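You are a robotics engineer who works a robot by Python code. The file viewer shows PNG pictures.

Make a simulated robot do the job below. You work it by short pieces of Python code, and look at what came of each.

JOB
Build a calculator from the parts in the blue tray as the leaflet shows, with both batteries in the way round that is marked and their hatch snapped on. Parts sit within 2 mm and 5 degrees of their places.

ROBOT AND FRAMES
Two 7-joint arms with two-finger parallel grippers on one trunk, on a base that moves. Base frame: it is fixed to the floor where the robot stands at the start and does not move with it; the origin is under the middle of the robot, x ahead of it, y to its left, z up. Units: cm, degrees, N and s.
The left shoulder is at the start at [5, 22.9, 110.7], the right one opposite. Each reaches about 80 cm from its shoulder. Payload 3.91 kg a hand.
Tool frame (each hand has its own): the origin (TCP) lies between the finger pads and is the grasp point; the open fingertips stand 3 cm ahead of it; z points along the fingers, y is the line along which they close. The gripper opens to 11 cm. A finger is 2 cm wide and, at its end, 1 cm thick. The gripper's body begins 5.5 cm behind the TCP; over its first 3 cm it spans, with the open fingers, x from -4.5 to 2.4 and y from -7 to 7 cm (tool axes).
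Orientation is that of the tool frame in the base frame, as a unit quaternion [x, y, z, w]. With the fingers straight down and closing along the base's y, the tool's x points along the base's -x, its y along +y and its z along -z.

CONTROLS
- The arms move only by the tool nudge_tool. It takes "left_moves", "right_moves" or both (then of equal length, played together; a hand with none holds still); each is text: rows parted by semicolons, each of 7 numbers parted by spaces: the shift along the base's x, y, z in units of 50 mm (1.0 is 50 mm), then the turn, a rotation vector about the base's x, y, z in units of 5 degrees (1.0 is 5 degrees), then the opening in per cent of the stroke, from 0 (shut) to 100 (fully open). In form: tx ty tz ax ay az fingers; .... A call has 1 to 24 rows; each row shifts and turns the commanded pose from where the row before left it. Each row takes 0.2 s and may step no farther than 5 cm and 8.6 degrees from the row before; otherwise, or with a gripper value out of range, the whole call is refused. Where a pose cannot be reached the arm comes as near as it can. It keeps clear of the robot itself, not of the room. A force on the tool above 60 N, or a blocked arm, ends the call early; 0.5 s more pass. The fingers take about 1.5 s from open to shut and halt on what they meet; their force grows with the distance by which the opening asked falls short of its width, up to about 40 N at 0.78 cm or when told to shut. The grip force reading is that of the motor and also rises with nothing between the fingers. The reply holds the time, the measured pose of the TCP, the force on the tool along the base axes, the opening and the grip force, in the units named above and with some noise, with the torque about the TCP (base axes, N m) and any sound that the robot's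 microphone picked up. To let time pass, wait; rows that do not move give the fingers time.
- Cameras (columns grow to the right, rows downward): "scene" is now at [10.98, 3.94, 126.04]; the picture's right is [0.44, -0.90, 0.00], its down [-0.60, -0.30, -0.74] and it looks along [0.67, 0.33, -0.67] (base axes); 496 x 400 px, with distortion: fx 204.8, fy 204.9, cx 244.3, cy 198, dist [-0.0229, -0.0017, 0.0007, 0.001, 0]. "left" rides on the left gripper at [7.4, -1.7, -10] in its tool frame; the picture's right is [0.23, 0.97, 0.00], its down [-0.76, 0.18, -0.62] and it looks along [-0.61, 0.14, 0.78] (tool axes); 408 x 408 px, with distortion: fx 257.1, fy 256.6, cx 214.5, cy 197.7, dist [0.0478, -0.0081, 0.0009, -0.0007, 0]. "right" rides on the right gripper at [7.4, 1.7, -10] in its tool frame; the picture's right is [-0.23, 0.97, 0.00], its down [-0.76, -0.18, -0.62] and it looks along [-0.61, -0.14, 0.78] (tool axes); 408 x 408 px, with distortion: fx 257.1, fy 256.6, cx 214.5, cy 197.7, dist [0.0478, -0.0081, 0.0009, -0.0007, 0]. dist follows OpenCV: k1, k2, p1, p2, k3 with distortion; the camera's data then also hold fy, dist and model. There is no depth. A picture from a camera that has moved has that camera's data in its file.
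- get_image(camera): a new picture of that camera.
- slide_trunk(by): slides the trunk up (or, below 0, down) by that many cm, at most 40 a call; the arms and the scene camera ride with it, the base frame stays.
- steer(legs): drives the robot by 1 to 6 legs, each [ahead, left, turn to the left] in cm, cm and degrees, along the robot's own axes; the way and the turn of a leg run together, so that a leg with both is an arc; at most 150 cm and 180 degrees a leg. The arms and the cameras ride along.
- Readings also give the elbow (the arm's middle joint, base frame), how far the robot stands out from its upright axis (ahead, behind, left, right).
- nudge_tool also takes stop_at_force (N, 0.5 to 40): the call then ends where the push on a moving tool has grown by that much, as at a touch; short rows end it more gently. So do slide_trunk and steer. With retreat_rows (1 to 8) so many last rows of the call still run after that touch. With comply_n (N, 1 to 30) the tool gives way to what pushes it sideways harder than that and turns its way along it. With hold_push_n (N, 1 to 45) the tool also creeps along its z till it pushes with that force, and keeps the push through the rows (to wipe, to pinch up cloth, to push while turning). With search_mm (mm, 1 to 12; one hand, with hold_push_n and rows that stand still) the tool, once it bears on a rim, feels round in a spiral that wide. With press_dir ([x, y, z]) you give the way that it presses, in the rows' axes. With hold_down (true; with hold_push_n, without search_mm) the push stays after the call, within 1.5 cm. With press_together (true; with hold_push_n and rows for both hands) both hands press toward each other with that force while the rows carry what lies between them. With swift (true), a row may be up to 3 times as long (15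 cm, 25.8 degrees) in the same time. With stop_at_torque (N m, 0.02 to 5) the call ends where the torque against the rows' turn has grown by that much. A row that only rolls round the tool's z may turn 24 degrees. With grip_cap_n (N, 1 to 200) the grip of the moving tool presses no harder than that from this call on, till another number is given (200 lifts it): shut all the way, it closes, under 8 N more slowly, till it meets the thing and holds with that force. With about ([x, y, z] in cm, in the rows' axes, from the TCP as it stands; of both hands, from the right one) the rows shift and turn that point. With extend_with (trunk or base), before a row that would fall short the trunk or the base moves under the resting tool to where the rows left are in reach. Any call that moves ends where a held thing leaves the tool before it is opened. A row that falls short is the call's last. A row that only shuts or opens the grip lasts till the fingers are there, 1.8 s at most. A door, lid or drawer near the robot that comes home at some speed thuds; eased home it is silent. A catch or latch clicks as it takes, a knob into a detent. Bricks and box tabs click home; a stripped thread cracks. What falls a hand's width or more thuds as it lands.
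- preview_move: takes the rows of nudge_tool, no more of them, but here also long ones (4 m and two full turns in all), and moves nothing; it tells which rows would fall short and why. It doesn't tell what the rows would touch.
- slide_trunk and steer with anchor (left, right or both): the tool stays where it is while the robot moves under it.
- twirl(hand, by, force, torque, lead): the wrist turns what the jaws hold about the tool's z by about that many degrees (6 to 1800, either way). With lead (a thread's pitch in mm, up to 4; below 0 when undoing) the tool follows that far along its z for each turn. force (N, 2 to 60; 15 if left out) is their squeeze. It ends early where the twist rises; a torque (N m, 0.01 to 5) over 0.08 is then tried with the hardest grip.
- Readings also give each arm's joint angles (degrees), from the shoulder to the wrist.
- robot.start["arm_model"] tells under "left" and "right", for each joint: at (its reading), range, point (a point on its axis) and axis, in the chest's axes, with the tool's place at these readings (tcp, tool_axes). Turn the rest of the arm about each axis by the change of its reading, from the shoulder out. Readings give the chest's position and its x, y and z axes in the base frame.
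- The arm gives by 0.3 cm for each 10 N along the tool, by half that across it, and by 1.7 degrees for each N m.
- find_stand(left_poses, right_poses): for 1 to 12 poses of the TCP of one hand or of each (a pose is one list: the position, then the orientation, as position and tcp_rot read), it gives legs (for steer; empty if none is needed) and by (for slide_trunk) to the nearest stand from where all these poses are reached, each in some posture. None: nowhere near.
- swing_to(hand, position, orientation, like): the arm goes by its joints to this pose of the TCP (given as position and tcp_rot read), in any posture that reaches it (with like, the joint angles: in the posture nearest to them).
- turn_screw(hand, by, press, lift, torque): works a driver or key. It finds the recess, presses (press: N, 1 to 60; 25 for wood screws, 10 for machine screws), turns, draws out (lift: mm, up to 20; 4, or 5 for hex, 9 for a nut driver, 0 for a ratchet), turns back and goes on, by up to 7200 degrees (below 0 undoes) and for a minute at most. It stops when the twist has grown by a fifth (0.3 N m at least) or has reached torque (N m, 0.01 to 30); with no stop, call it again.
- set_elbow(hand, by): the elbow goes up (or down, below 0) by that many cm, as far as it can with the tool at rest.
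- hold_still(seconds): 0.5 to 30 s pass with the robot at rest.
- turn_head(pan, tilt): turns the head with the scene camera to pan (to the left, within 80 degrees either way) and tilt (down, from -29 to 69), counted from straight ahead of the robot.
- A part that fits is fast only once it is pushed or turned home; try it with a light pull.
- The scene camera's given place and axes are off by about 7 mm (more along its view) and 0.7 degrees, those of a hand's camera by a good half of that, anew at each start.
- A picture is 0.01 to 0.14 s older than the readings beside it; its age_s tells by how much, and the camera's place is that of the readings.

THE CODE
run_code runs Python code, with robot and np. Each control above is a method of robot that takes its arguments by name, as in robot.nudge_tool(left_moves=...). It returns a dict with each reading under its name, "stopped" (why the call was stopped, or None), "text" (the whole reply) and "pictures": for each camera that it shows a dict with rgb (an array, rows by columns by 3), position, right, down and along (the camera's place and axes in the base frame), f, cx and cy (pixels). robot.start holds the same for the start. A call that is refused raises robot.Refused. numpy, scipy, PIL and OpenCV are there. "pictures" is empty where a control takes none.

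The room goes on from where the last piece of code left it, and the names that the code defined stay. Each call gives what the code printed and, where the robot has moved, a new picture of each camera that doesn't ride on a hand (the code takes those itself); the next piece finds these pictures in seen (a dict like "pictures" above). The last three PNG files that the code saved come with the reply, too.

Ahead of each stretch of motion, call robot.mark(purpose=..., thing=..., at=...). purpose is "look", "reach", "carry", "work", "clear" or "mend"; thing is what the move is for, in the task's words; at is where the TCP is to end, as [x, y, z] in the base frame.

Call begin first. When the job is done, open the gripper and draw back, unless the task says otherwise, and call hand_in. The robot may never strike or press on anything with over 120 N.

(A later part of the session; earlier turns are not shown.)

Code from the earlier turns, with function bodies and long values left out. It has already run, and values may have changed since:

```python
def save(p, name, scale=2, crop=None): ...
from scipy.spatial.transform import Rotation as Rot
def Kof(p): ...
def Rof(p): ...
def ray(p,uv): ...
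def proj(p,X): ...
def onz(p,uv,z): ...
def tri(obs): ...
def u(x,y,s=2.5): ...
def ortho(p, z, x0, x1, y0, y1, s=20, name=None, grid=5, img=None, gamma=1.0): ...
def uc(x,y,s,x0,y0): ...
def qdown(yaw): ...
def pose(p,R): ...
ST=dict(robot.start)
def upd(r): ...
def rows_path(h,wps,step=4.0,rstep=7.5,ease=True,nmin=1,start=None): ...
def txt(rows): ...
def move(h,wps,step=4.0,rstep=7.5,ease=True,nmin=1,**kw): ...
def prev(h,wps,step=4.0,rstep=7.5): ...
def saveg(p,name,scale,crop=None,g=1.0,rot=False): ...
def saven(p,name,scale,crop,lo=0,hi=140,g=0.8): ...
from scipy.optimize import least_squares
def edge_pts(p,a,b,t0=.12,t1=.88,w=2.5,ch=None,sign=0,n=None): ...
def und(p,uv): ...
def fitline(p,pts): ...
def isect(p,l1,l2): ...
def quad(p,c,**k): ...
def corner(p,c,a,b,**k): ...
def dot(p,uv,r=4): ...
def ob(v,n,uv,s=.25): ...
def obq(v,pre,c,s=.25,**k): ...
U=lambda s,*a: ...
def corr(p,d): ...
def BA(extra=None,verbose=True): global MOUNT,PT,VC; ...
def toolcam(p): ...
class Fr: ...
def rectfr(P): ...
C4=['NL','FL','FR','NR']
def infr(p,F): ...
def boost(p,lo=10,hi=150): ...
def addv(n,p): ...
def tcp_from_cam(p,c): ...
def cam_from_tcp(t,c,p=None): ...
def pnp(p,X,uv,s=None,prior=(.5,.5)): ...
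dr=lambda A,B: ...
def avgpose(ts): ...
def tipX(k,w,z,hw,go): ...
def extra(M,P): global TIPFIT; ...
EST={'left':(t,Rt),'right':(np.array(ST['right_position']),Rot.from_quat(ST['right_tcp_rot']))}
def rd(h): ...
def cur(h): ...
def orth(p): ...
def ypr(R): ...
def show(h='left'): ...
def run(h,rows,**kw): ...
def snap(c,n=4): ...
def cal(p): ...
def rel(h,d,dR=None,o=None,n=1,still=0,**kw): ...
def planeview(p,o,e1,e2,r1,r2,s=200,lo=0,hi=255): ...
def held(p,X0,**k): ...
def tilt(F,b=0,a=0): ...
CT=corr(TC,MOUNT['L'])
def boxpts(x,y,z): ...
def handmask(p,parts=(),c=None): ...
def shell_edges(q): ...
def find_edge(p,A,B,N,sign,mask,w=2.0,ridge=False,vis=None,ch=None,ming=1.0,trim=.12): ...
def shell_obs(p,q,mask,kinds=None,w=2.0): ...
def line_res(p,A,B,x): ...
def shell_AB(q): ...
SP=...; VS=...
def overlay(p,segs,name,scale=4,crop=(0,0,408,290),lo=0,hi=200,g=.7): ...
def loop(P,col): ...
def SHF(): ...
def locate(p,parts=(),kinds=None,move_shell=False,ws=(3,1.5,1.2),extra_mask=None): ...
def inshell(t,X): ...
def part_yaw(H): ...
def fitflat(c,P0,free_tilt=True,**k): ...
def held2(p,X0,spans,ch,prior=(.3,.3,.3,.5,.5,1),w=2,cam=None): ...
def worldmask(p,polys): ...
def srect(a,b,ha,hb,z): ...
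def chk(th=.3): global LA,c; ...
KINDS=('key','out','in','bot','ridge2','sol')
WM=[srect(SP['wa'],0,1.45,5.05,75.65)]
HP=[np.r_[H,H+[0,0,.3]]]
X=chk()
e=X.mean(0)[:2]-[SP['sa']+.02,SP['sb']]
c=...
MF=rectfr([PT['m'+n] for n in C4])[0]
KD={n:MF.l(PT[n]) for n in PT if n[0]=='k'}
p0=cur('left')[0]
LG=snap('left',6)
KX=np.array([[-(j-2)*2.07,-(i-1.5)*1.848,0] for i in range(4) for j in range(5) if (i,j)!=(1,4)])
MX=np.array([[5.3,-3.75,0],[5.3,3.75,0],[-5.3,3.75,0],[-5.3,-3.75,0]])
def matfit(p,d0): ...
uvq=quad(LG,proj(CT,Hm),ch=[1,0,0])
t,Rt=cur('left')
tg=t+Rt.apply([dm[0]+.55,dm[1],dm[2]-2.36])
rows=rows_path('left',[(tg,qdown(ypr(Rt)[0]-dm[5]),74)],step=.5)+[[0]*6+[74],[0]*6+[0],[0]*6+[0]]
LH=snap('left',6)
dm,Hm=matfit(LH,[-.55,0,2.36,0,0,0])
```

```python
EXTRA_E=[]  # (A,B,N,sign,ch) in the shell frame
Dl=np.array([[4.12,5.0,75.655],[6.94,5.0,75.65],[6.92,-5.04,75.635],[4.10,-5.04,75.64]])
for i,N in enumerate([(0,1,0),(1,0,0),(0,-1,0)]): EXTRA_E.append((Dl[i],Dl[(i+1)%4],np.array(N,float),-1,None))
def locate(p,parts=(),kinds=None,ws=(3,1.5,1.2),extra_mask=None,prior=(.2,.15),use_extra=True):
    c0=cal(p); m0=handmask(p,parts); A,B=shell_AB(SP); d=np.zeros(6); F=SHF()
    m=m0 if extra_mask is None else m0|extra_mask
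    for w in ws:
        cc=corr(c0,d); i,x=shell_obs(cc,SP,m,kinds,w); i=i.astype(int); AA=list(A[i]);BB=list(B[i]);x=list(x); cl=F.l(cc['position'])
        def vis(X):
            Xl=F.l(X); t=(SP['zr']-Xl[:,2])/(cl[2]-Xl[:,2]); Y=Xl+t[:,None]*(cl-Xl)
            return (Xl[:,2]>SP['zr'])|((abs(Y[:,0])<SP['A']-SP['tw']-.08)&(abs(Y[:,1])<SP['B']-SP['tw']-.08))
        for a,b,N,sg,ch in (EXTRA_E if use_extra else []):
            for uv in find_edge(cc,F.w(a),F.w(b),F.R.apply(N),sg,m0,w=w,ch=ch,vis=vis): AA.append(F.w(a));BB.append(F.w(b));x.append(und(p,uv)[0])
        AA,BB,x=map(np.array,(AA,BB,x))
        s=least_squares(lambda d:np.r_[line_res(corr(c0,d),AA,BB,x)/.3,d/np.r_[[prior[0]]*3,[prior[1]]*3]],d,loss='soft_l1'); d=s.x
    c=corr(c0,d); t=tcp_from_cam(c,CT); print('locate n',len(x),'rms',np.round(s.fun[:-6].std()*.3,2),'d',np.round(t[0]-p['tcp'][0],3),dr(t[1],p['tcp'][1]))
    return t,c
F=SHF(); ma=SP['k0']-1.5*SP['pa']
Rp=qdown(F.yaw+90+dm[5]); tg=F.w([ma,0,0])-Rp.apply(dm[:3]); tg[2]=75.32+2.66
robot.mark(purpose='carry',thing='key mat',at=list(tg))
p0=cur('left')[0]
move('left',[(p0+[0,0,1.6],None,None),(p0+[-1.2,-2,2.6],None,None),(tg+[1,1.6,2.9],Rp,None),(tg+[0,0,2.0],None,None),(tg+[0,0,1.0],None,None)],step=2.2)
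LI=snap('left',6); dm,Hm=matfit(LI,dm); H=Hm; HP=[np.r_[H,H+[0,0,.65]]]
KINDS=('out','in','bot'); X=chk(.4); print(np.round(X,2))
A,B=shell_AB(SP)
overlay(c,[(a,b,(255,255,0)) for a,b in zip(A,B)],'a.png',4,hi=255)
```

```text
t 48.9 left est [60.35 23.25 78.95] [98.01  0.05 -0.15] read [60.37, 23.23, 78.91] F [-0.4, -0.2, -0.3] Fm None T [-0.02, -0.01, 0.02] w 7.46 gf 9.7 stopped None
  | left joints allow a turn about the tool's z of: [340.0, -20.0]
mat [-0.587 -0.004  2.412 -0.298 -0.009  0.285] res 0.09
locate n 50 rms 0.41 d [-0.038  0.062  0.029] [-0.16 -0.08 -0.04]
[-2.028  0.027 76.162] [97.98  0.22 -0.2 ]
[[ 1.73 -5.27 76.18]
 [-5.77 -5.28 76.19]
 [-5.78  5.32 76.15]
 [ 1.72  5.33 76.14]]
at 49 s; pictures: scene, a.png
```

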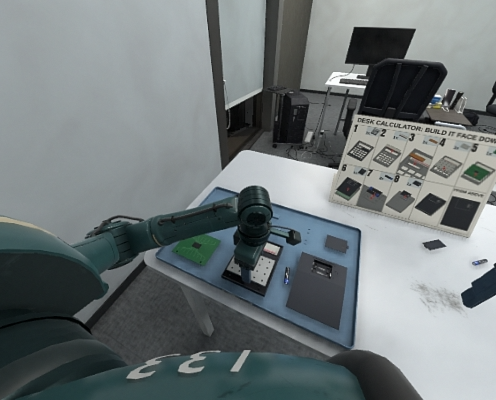

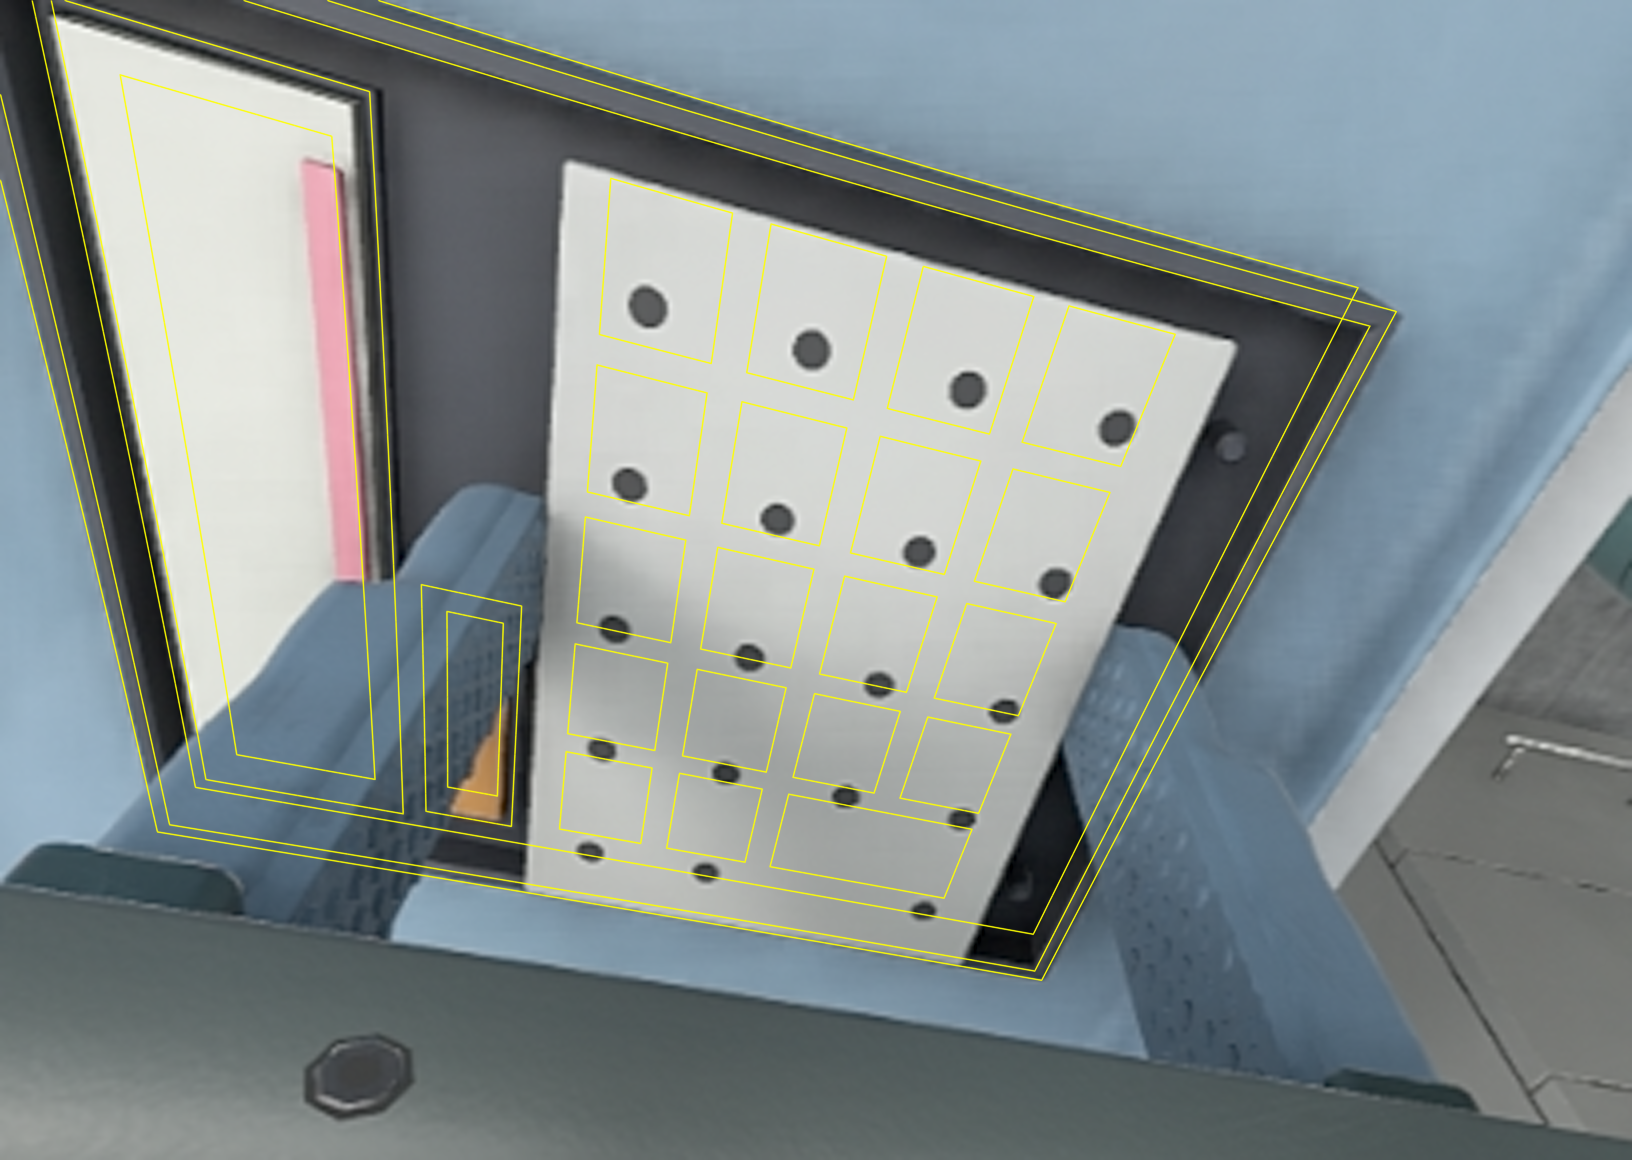

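```python
cI=c
rows=rows_path('left',[(tg+[0,0,.6],Rp,None)],step=.2,ease=False)+[[0,0,-.12/5,0,0,0,0]]*5
run('left',rows,stop_at_force=2.5)
LJ=snap('left',4); dm,Hm=matfit(LJ,dm); H=Hm; X=chk(0); print(np.round(X,2))
overlay(c,[],'a.png',4,hi=255)
```

```text
t 50.8 left est [60.38 23.28 78.01] [97.98 -0.14 -0.04] read [60.42, 23.31, 78.04] F [-0.4, 0.2, 0.2] Fm None T [0.02, 0.0, 0.02] w 7.46 gf 9.9 stopped None
  | left joints allow a turn about the tool's z of: [340.0, -30.0]
mat [-0.586 -0.005  2.411 -0.293  0.035  0.293] res 0.09
locate n 53 rms 0.34 d [-0.018  0.011  0.008] [0.06 0.   0.02]
[-1.995  0.016 75.609] [98.   -0.2  -0.05]
[[ 1.76 -5.28 75.58]
 [-5.74 -5.29 75.61]
 [-5.75  5.31 75.64]
 [ 1.75  5.32 75.61]]
at 51 s; pictures: scene, a.png
```

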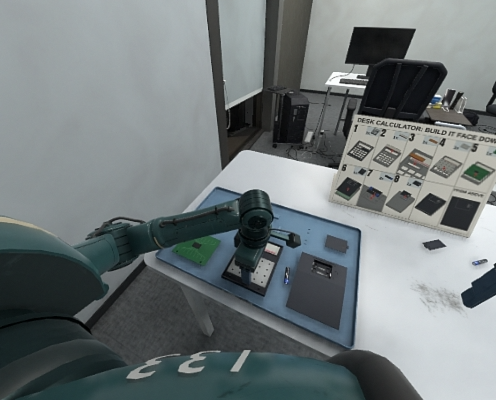

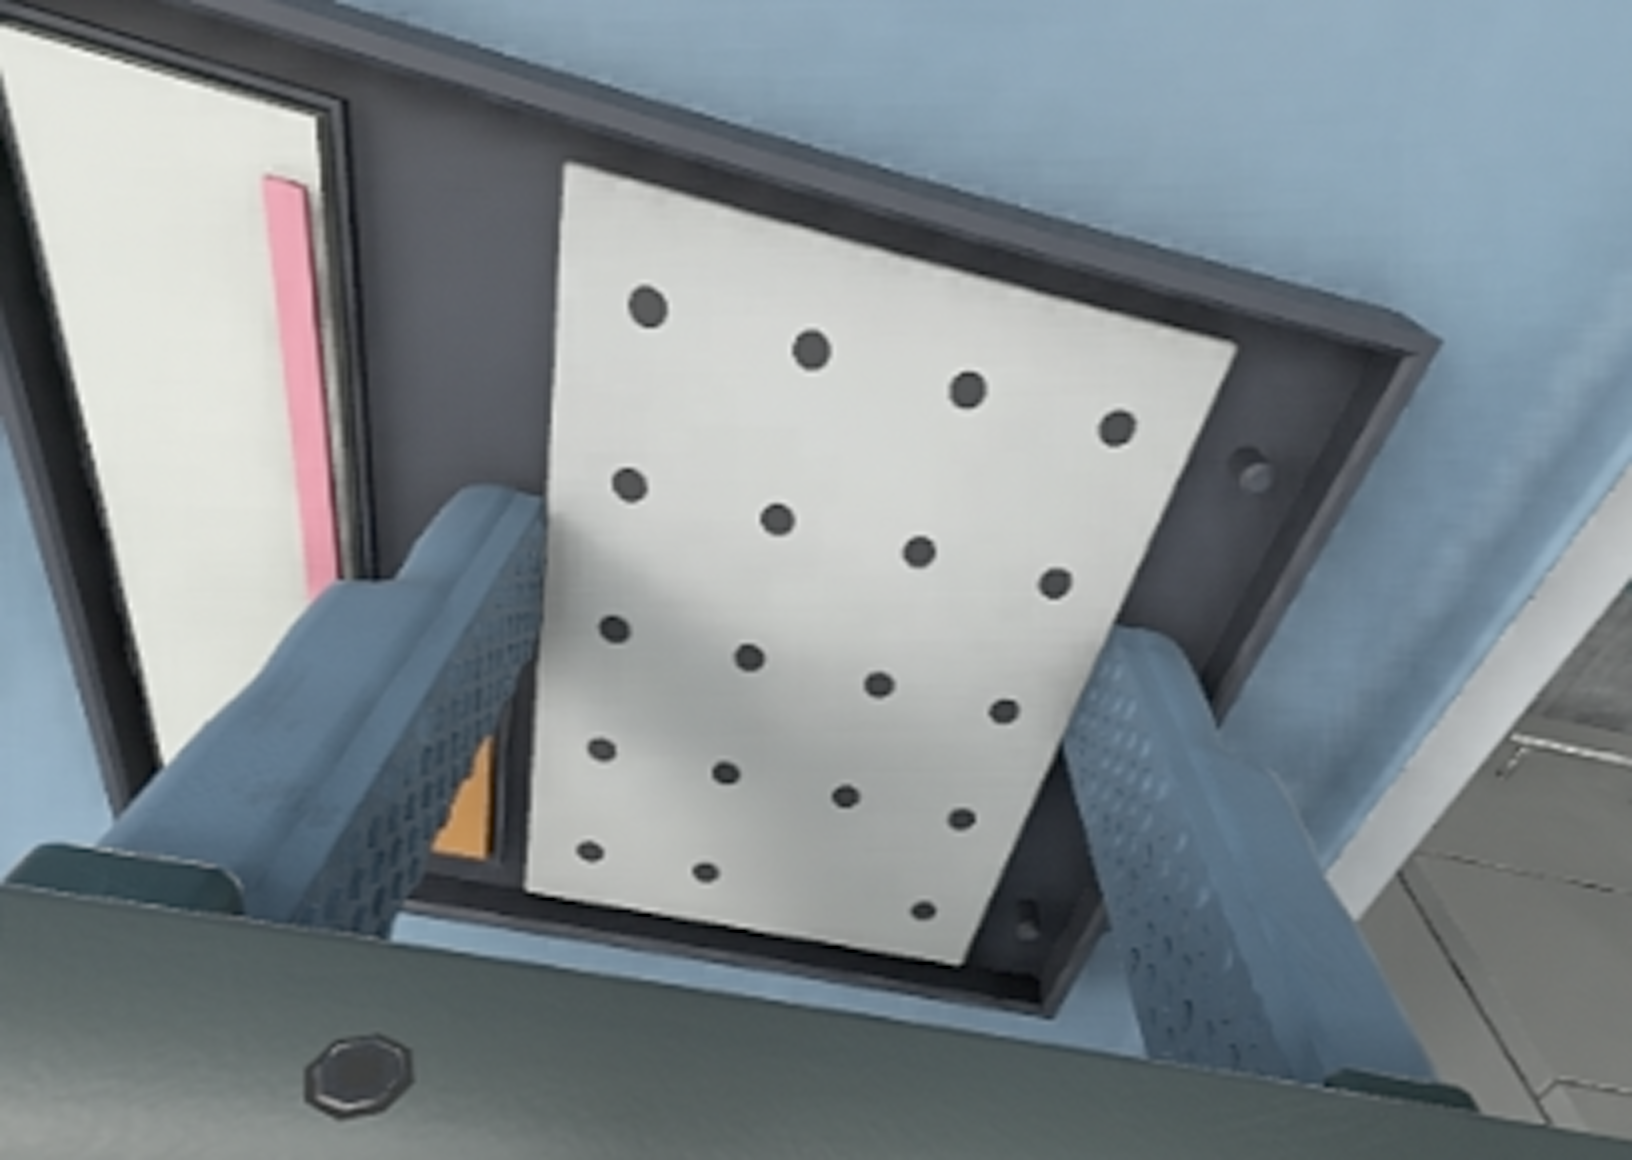

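```python
cJ=c
robot.mark(purpose='clear',thing='key mat',at=list(cur('left')[0]))
rel('left',[0,0,0],o=72)
LK=snap('left',6); dm2,Hm=matfit(LK,dm+[0,0,.15,0,0,0]); H=Hm; HP=[np.r_[H,H+[0,0,.2]]]; X=chk(0); print(np.round(X,2)); cK=c
overlay(c,[],'a.png',14,(285,90,345,140),hi=130)
overlay(c,[],'b.png',14,(230,205,290,260),hi=130)
ortho(infr(VC['L1'],rectfr([PT['p'+n] for n in C4])[0]),75.67,-5.5,5.5,-6.5,6.5,90,'c.png',grid=1);
```

```text
t 51.4 left est [60.37 23.29 78.03] [98.02 -0.26 -0.07] read [60.42, 23.31, 78.03] F [0.5, -0.6, -0.5] Fm [-0.18, 0.1, -0.01] T [-0.03, 0.01, 0.03] w 7.94 gf 0.0 stopped None
  | left joints allow a turn about the tool's z of: [340.0, -30.0]
mat [-0.584  0.     2.556 -0.131  0.504  0.282] res 0.07
locate n 53 rms 0.36 d [-0.017  0.008 -0.029] [-0.04 -0.03 -0.04]
[-1.997  0.019 75.448] [97.99 -0.22 -0.09]
[[ 1.76 -5.28 75.47]
 [-5.74 -5.28 75.48]
 [-5.75  5.32 75.42]
 [ 1.75  5.32 75.42]]
at 51 s; pictures: scene, a.png, b.png, c.png
```

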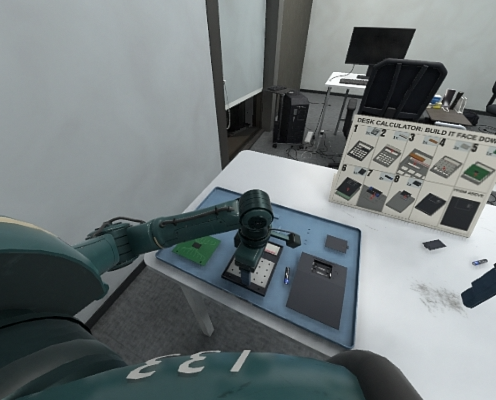

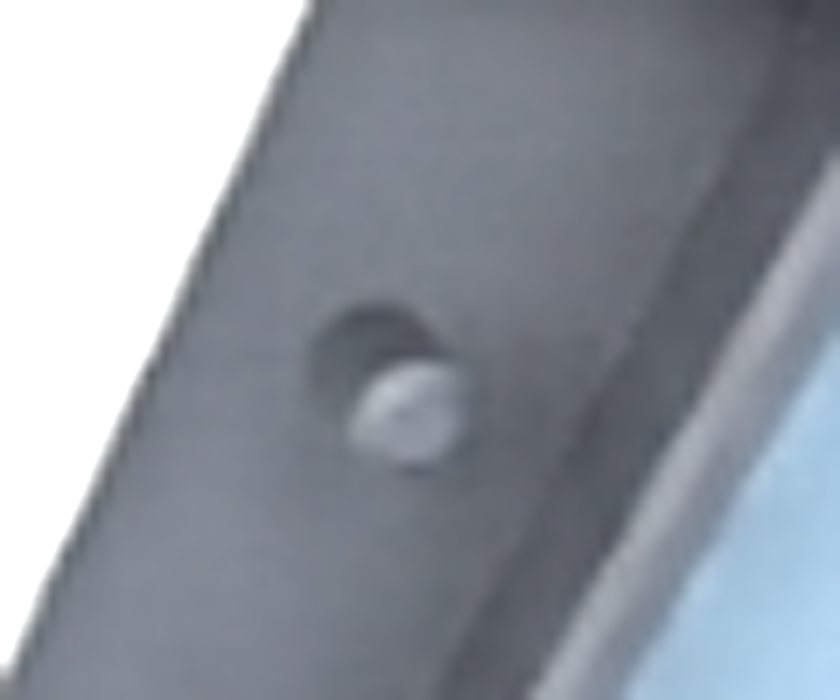

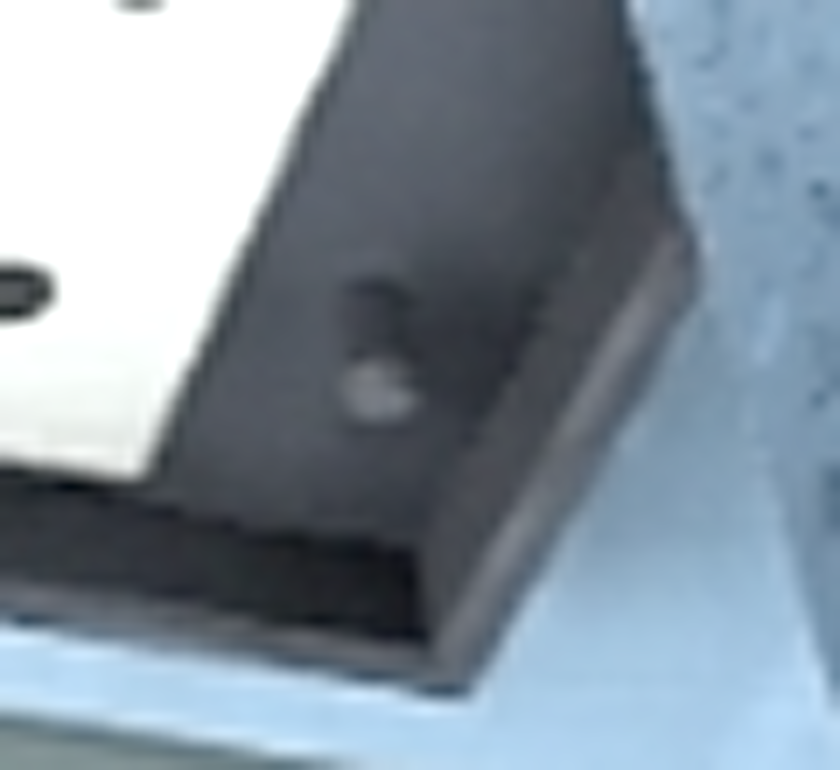

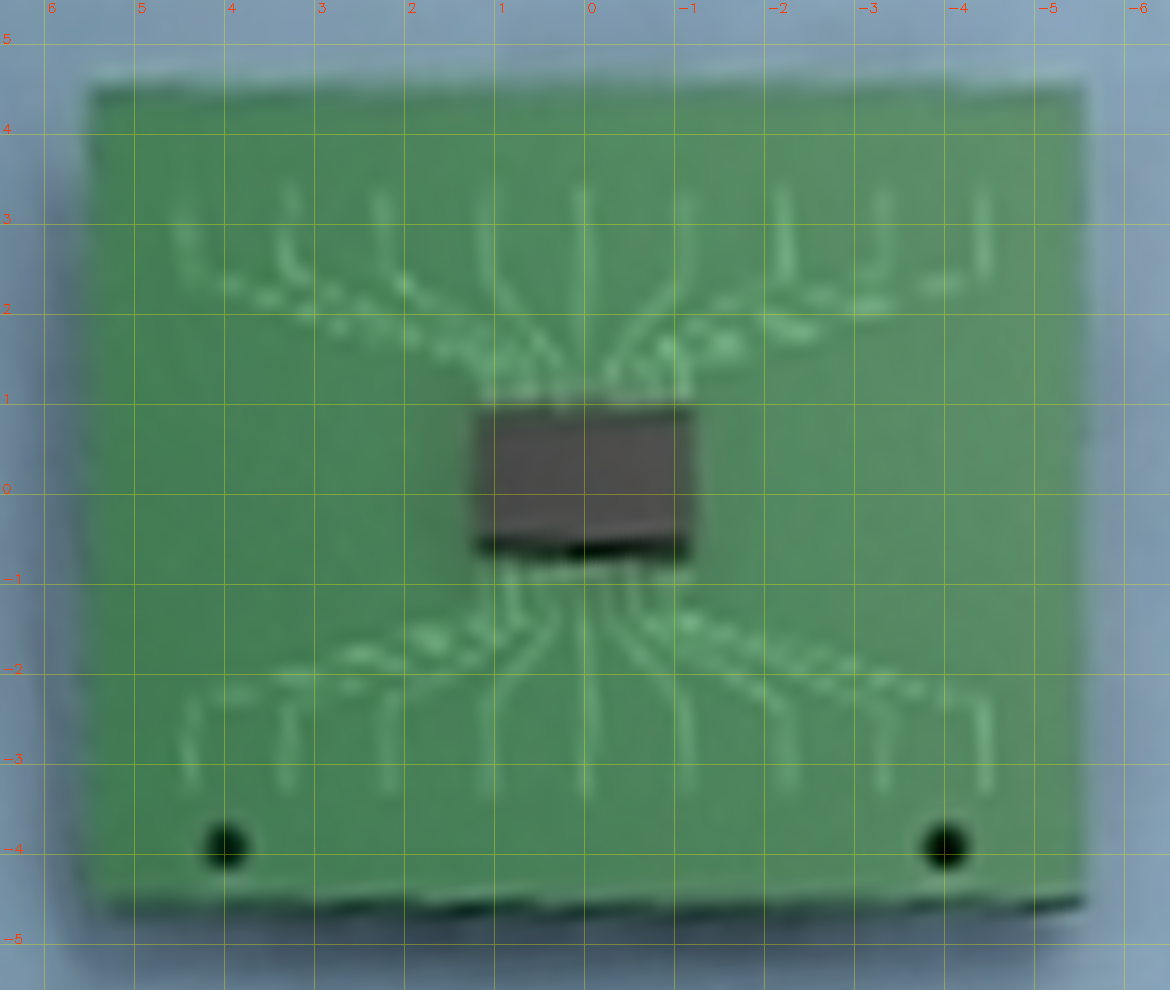

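```python
F=SHF()
pl=tri([(cK,uc(378,389,14,230,205)),(VS['L3'],u(260,230,4)),(VS['L9'],u(1439,966,4))]); print(F.l(pl[0]),pl[1])
pr=tri([(cK,uc(408,412,14,285,90)),(VS['L3'],u(175,534,4)),(cI,u(1231,446,4))]); print(F.l(pr[0]),pr[1])
print(F.l(onz(cK,uc(371,358,14,285,90),SP['zf'])),F.l(onz(cK,uc(375,312,14,230,205),SP['zf'])))
PF=rectfr([PT['p'+n] for n in C4])[0]
p0=cur('left')[0]
wps=[(p0+[0,0,2.5],None,None),(PF.w([0,-2.5,81.2]),qdown(PF.yaw+90),30),(PF.w([0,0,79.7]),None,25)]
prev('left',wps+[(PF.w([0,0,78.3]),None,25)])
```

```text
[-6.48202055  3.97160958 75.82389023] [array([-0.2, -0.3]), array([-0.3, -0.1]), array([-0.2,  0.2])]
[-6.50438595 -4.028135   75.83888926] [array([-0.2, -0.1]), array([-0.4, -0.1]), array([-0.3, -0. ])]
[-6.58234403 -3.99895126 75.23830345] [-6.58506762  4.04680018 75.23830345]
every row is in reach
at 51 s; pictures: scene
```

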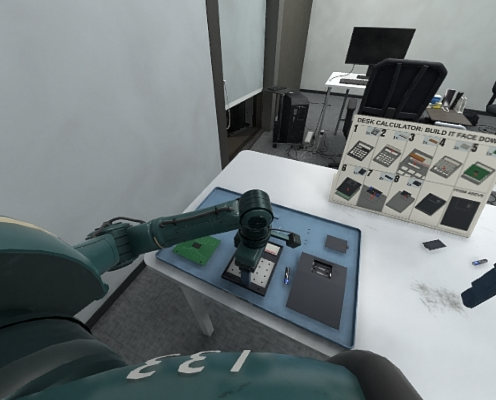

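```python
robot.mark(purpose='reach',thing='circuit board',at=list(PF.w([0,0,78.35])))
move('left',wps,step=2.5)
LL=snap('left',6); saveg(LL,'a.png',4,(0,0,408,290),.8)
```

```text
t 54.1 left est [57.51 40.64 79.65] [97.63  0.03  0.11] read [57.51, 40.55, 79.53] F [-1.0, -0.4, -0.7] Fm None T [0.01, 0.01, -0.03] w 4.34 gf 0.1 stopped None
  | left joints allow a turn about the tool's z of: [300.0, -50.0]
at 54 s; pictures: scene, a.png
```

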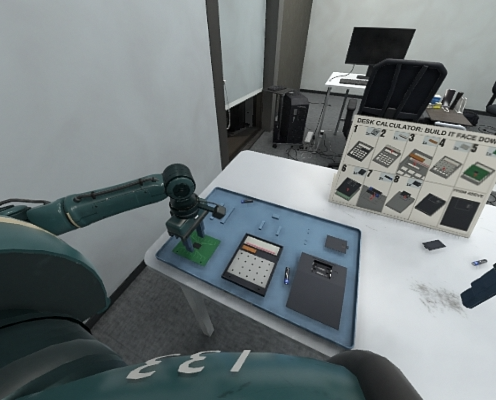

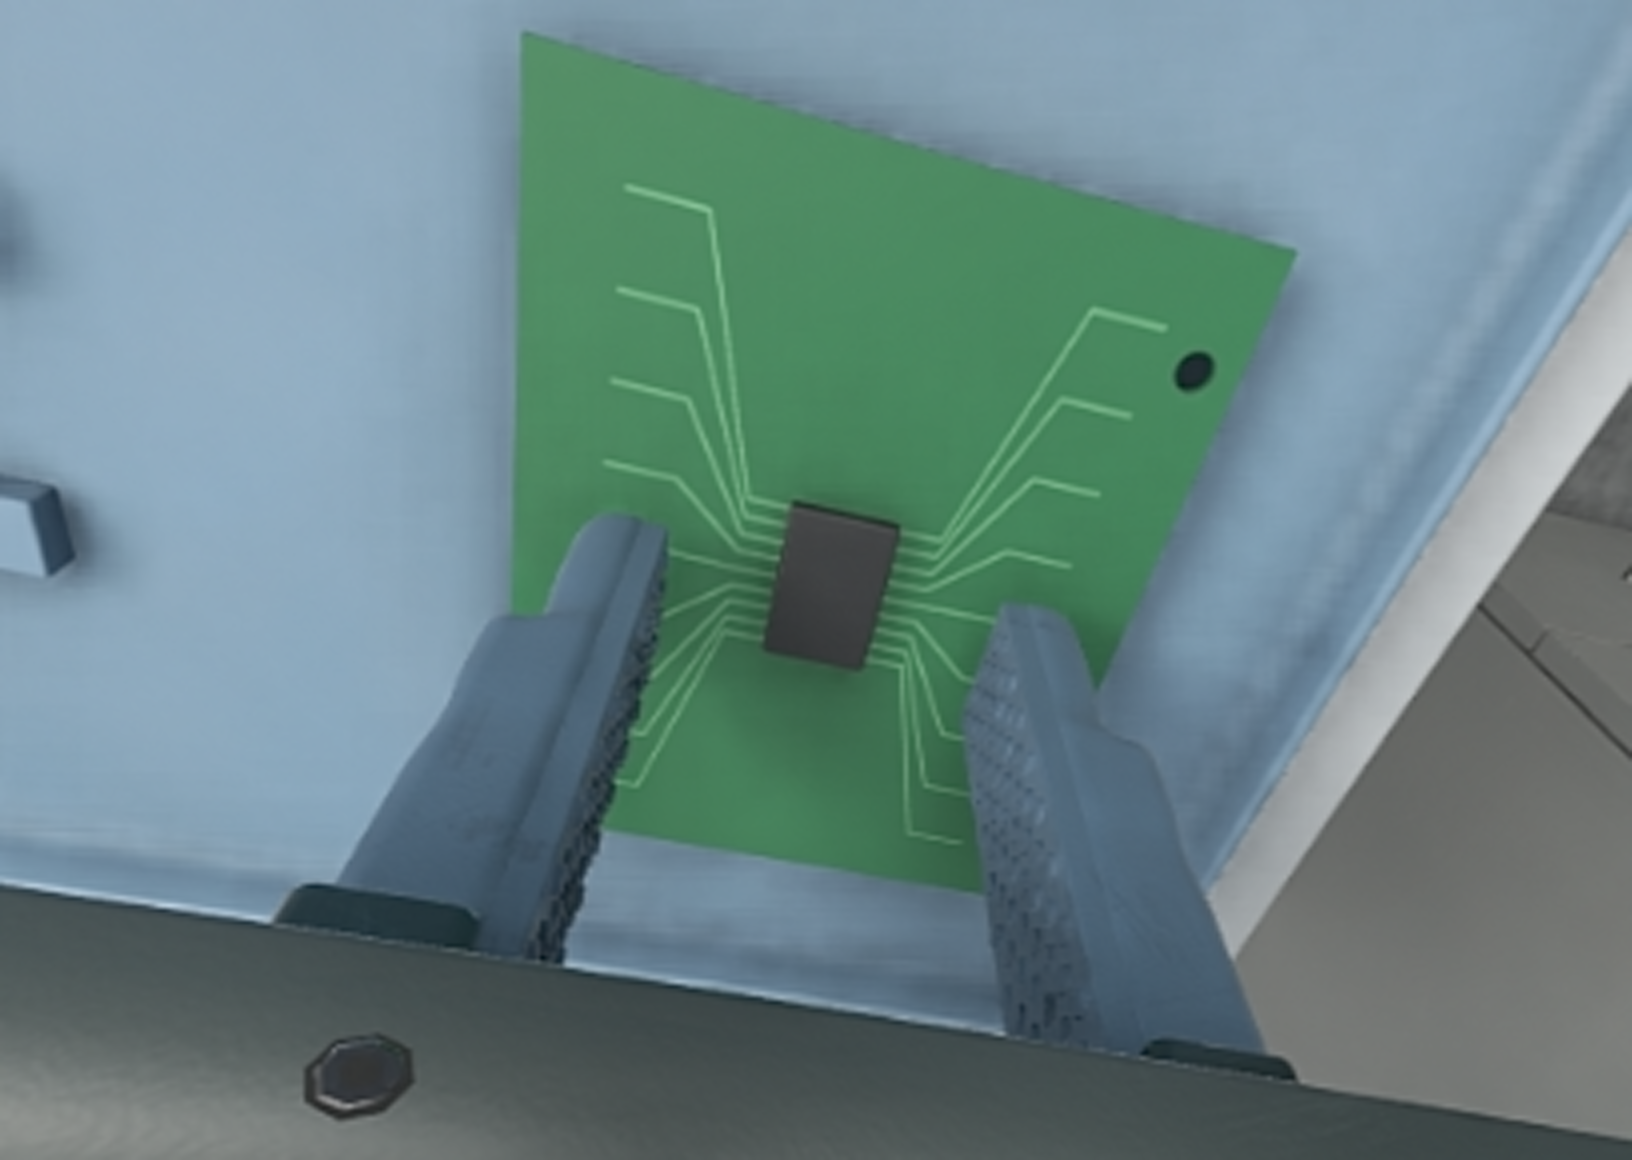

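```python
PX=np.array([[5.544,-4.562,0],[5.544,4.562,0],[-5.544,4.562,0],[-5.544,-4.562,0]])
spP=[(0,1,.05,.95),(1,2,.03,.5),(2,3,.2,.85),(3,0,.45,.97)]
Hp=held2(LL,PX+[0,0,4.0],spP,[0,0,1],prior=(.3,.3,.3,.3,.3,1),w=4)
cc=dict(CT); 
print('hole',np.round(onz(CT,dot(LL,u(1194,371,4),8),Hp.mean(0)[2])-Hp.mean(0),3))
ch_=quad(LL,U(4,(792,508),(898,531),(862,671),(762,652)),ch=[-1,1,0],w=1.5)
for dz in(.2,.3): print(np.round(onz(CT,ch_,Hp.mean(0)[2]-dz)-Hp.mean(0),2))
print(cur('left')[0]+cur('left')[1].apply(Hp.mean(0)))
LL2=snap('left',2); saveg(LL2,'a.png',4,(0,0,408,290),.8)
saven(LL,'b.png',14,(175,115,245,180),0,180)
```

```text
centre [0.007 0.045 3.954] turn [ 0.14 -0.31 -0.05] res 0.23
hole [3.997 3.921 0.   ]
[[ 1.21 -0.81 -0.2 ]
 [ 1.23  0.79 -0.2 ]
 [-1.25  0.79 -0.2 ]
 [-1.24 -0.81 -0.2 ]]
[[ 1.26 -0.81 -0.3 ]
 [ 1.27  0.77 -0.3 ]
 [-1.19  0.78 -0.3 ]
 [-1.18 -0.81 -0.3 ]]
[57.46056497 40.62088505 75.69190364]
at 55 s; pictures: a.png, b.png
```

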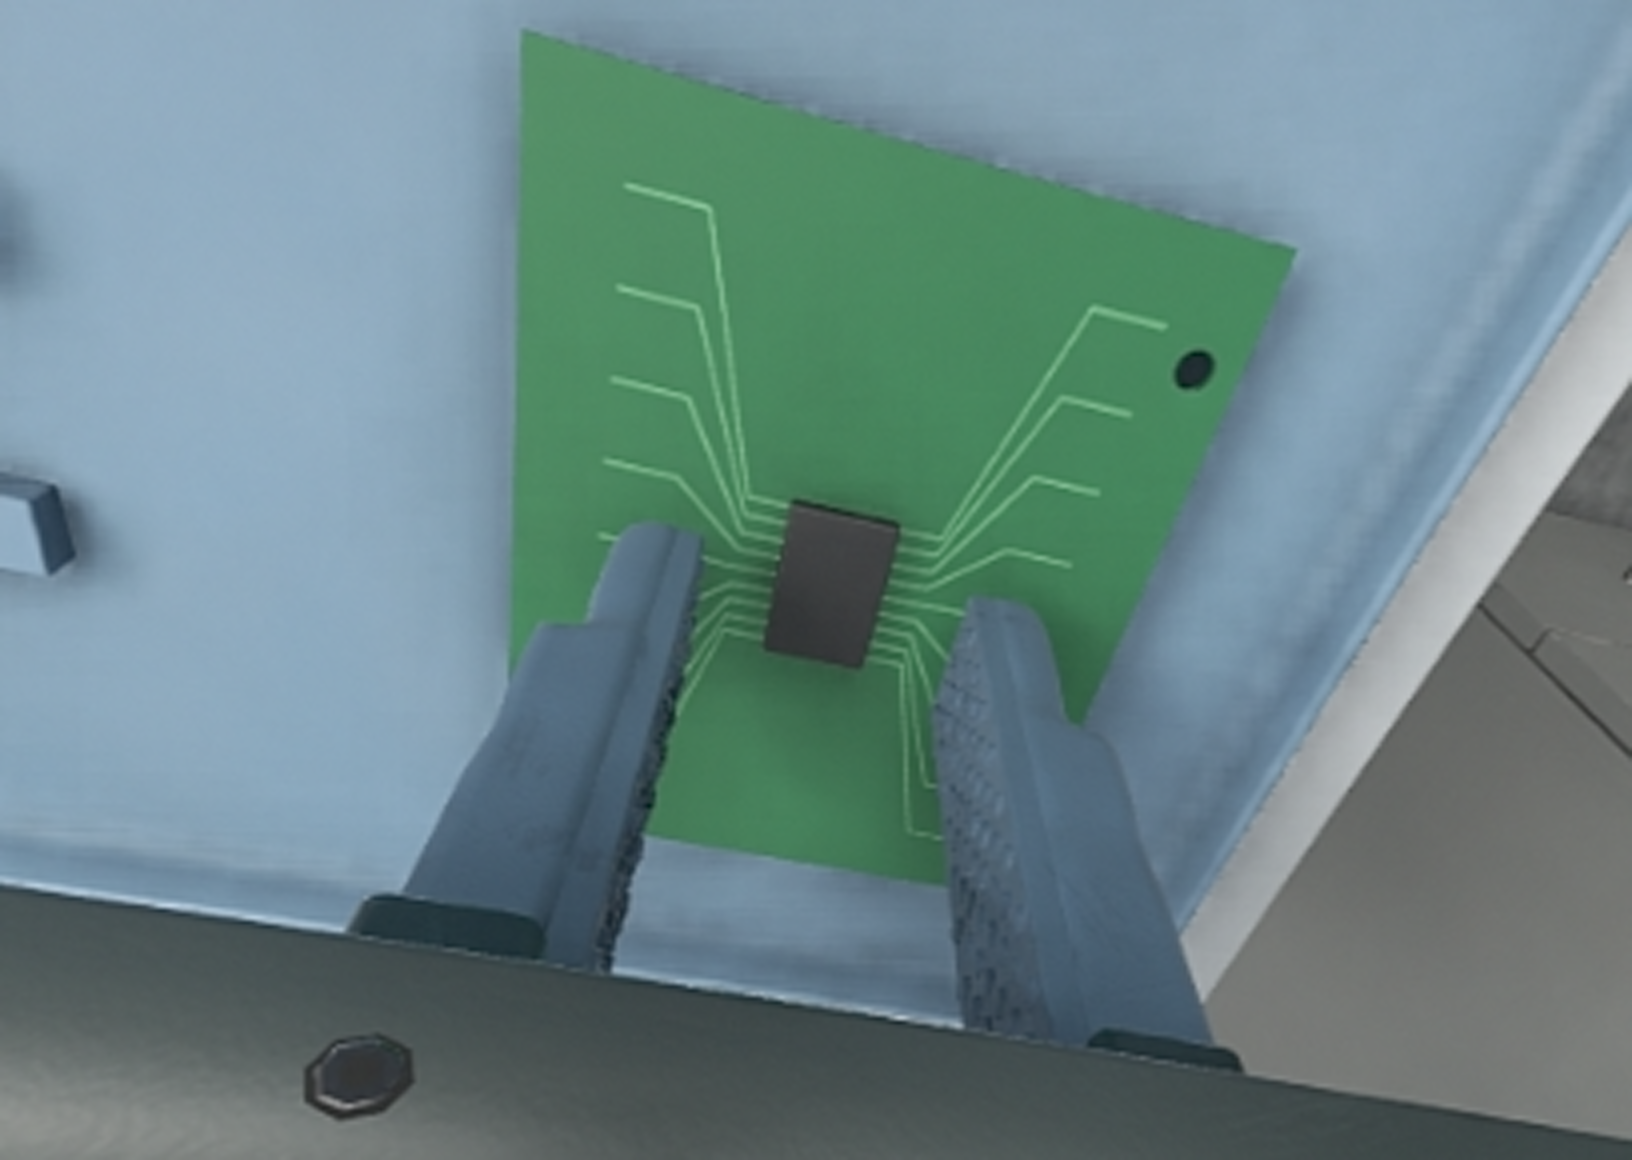

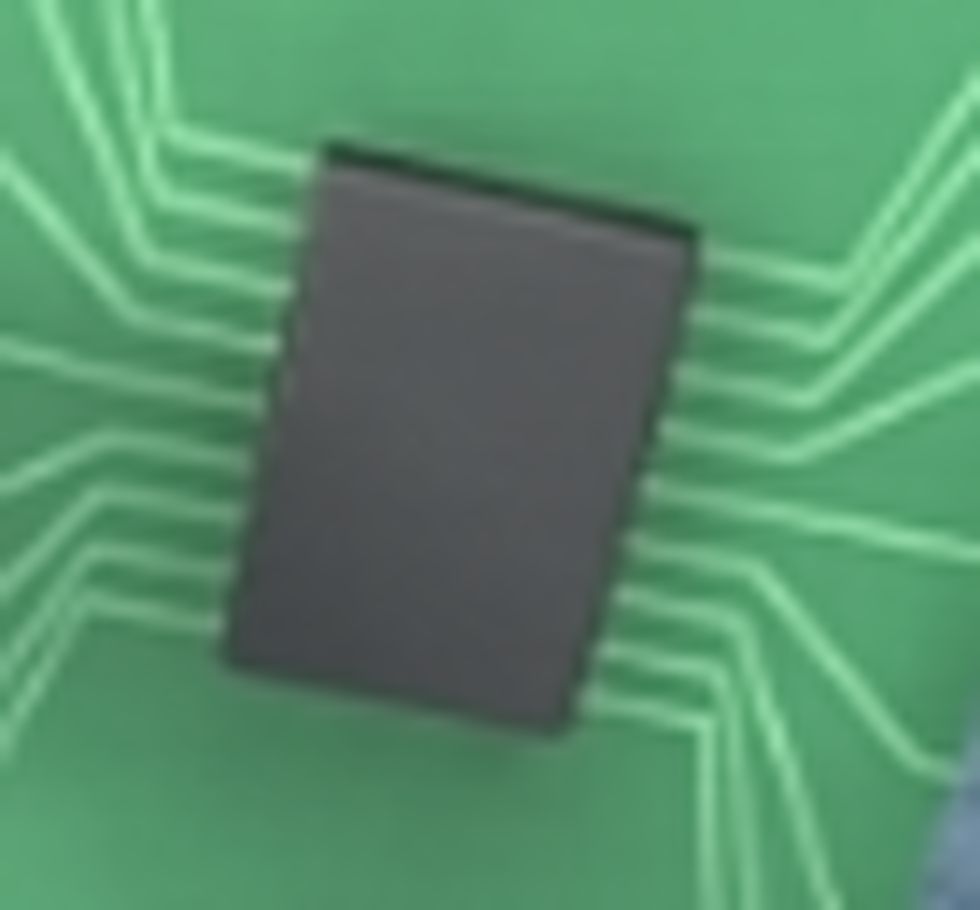

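```python
Hp=held2(LL2,Hp,spP,[0,0,1],prior=(.3,.3,.3,.3,.3,1)); m=Hp.mean(0)
t,Rt=cur('left'); tg=t+Rt.apply([m[0],m[1],m[2]-2.68])
rows=rows_path('left',[(tg,None,21)],step=.4)+[[0]*6+[21],[0]*6+[0],[0]*6+[0]]
run('left',rows,grip_cap_n=15)
LM=snap('left',6); Hp=held2(LM,PX+[0,0,2.68],spP,[0,0,1],prior=(.3,.3,.3,.3,.3,1),w=3); saveg(LM,'a.png',4,(0,0,408,290),.8)
```

```text
centre [0.022 0.041 3.968] turn [-0.02 -0.01 -0.  ] res 0.32
t 57.7 left est [57.47 40.63 78.38] [97.61  0.06  0.17] read [57.51, 40.73, 78.33] F [0.0, -0.3, 0.6] Fm [-0.07, 0.04, 0.21] T [0.0, -0.01, 0.04] w 1.56 gf 12.1 stopped None
  | left joints allow a turn about the tool's z of: [300.0, -60.0]
centre [0.016 0.003 2.74 ] turn [-0.14 -0.25  0.03] res 0.37
at 58 s; pictures: scene, a.png
```

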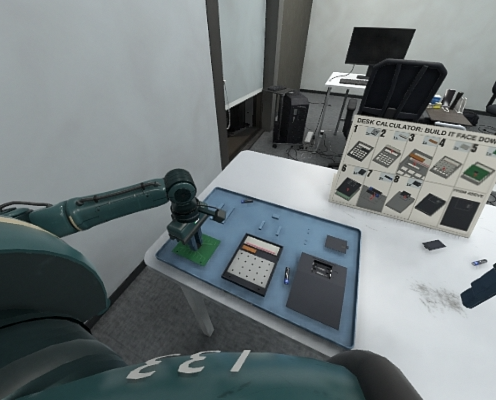

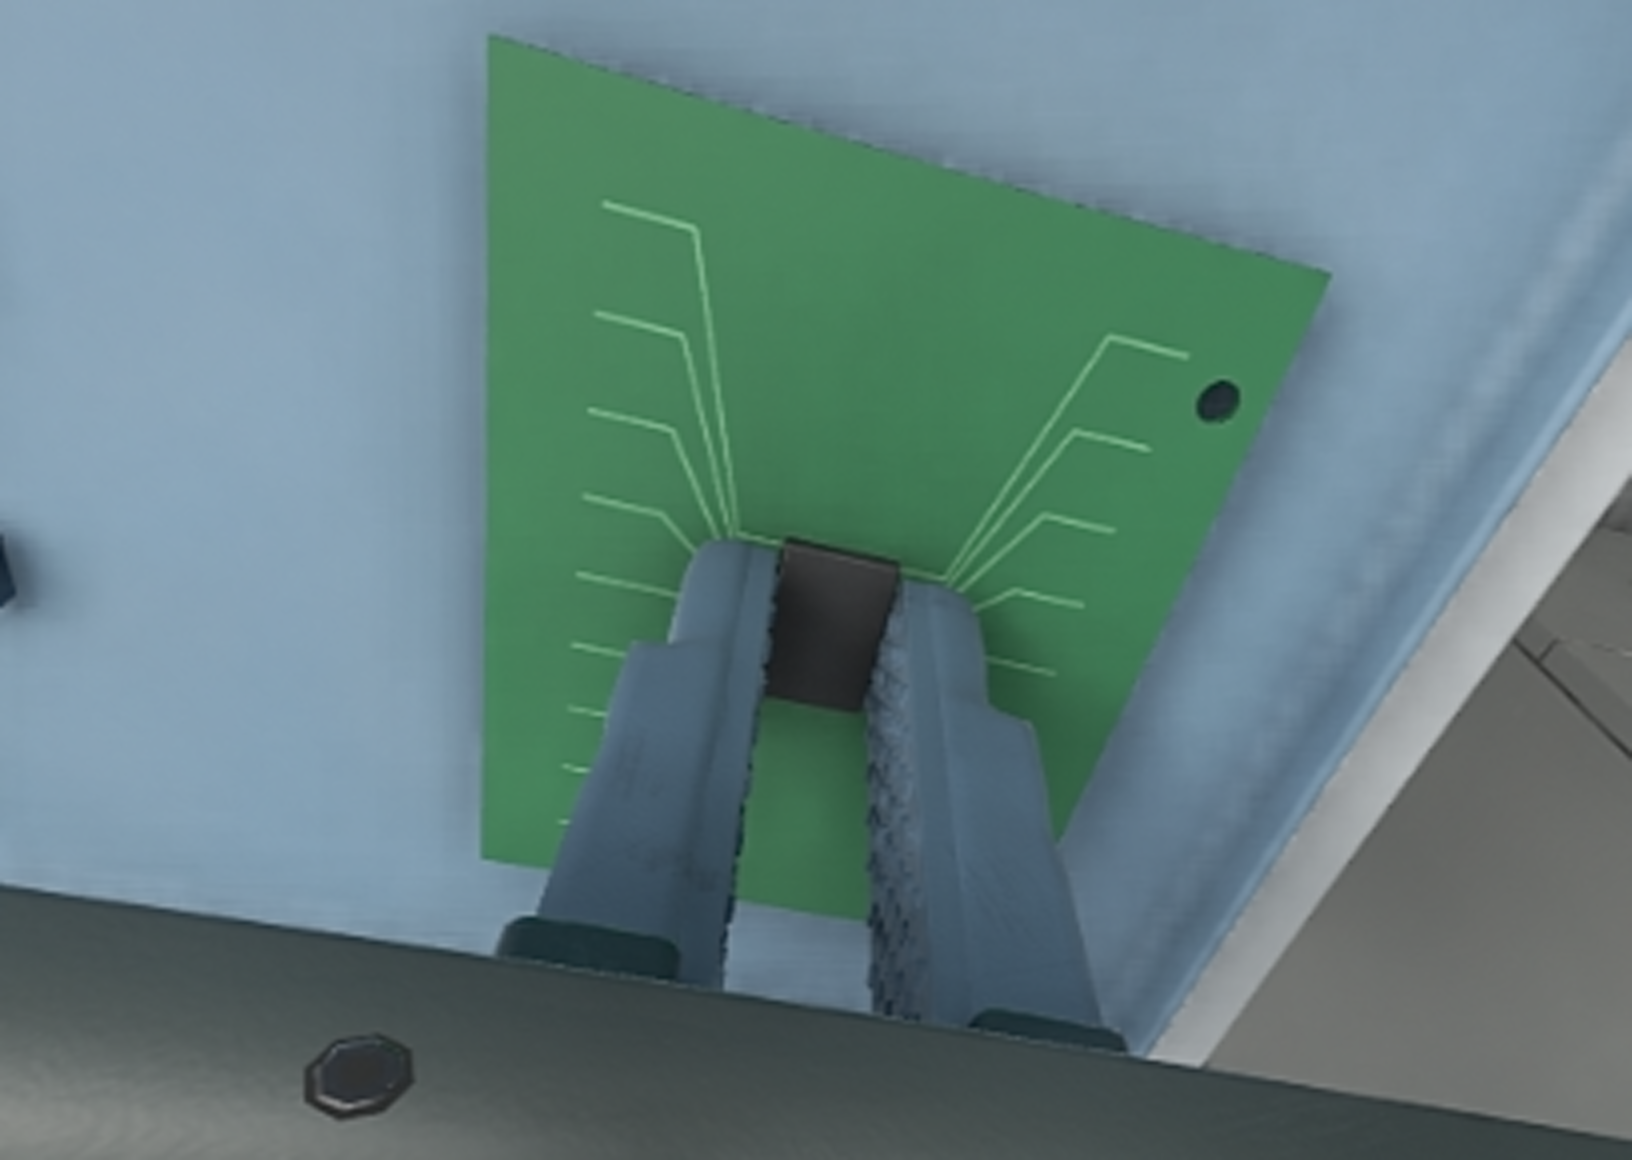

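```python
spP=[(0,1,.05,.95),(1,2,.03,.68),(2,3,.32,.5),(2,3,.9,.97),(3,0,.05,.97)]
Hp=held2(LM,Hp,spP,[0,0,1],prior=(.3,.3,.3,.3,.3,1))
F=SHF(); pa=-6.49+3.925
Rp=qdown(F.yaw+90+part_yaw(Hp)); tg=F.w([pa,0,0])-Rp.apply(Hp.mean(0)); tg[2]=75.65+Hp.mean(0)[2]
robot.mark(purpose='carry',thing='circuit board',at=list(tg))
rel('left',[0,0,.6],n=3)
LN=snap('left',3); Hp2=held2(LN,Hp,spP,[0,0,1],prior=(.3,.3,.3,2,2,1),w=3)
if np.abs(Hp2-Hp).max()<.15 and ST['left_grip_width']>1.4:
    p0=cur('left')[0]
    move('left',[(p0+[0,0,.9],None,None),(p0+[.3,-1.5,1.4],None,None),(tg+[-.3,1.5,2.0],Rp,None),(tg+[0,0,1.5],None,None),(tg+[0,0,.85],None,None)],step=1.8)
    LN=snap('left',6); H=held2(LN,Hp,spP,[0,0,1],prior=(.3,.3,.3,1,1,1)); HP=[np.r_[Hp,Hp+[0,0,.2]]]; H=Hp
    X=chk(.2); print(np.round(X,2)); overlay(c,[(a,b,(255,255,0)) for a,b in zip(A[-20:-8],B[-20:-8])]+loop(EST['left'][0]+EST['left'][1].apply(H),(255,0,0)),'a.png',4,hi=255)
else: saveg(LN,'a.png',4,(0,0,408,290),.8)
```

```text
centre [0.017 0.014 2.733] turn [0.5  0.01 0.04] res 0.21
t 58.8 left est [57.47 40.59 79.02] [97.58  0.08  0.21] read [57.42, 40.51, 79.17] F [-0.8, -0.5, -0.4] Fm None T [0.01, -0.02, 0.01] w 1.56 gf 11.9 stopped None
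  | left joints allow a turn about the tool's z of: [300.0, -50.0]
centre [0.015 0.017 2.73 ] turn [0.08 0.05 0.01] res 0.27
t 62.2 left est [59.73 23.79 79.24] [97.71  0.02 -0.09] read [59.67, 23.79, 79.28] F [-0.2, 0.1, -0.4] Fm None T [-0.01, 0.02, 0.03] w 1.56 gf 12.2 stopped None
  | left joints allow a turn about the tool's z of: [340.0, -20.0]
centre [0.012 0.013 2.728] turn [0.17 0.06 0.  ] res 0.12
locate n 34 rms 0.24 d [ 0.012  0.082 -0.102] [ 0.18 -0.04 -0.  ]
[-2.536  0.067 76.207] [97.7  -0.15 -0.16]
[[ 2.02 -5.48 76.21]
 [-7.1  -5.48 76.13]
 [-7.1   5.61 76.2 ]
 [ 2.03  5.61 76.29]]
at 62 s; pictures: scene, a.png
```

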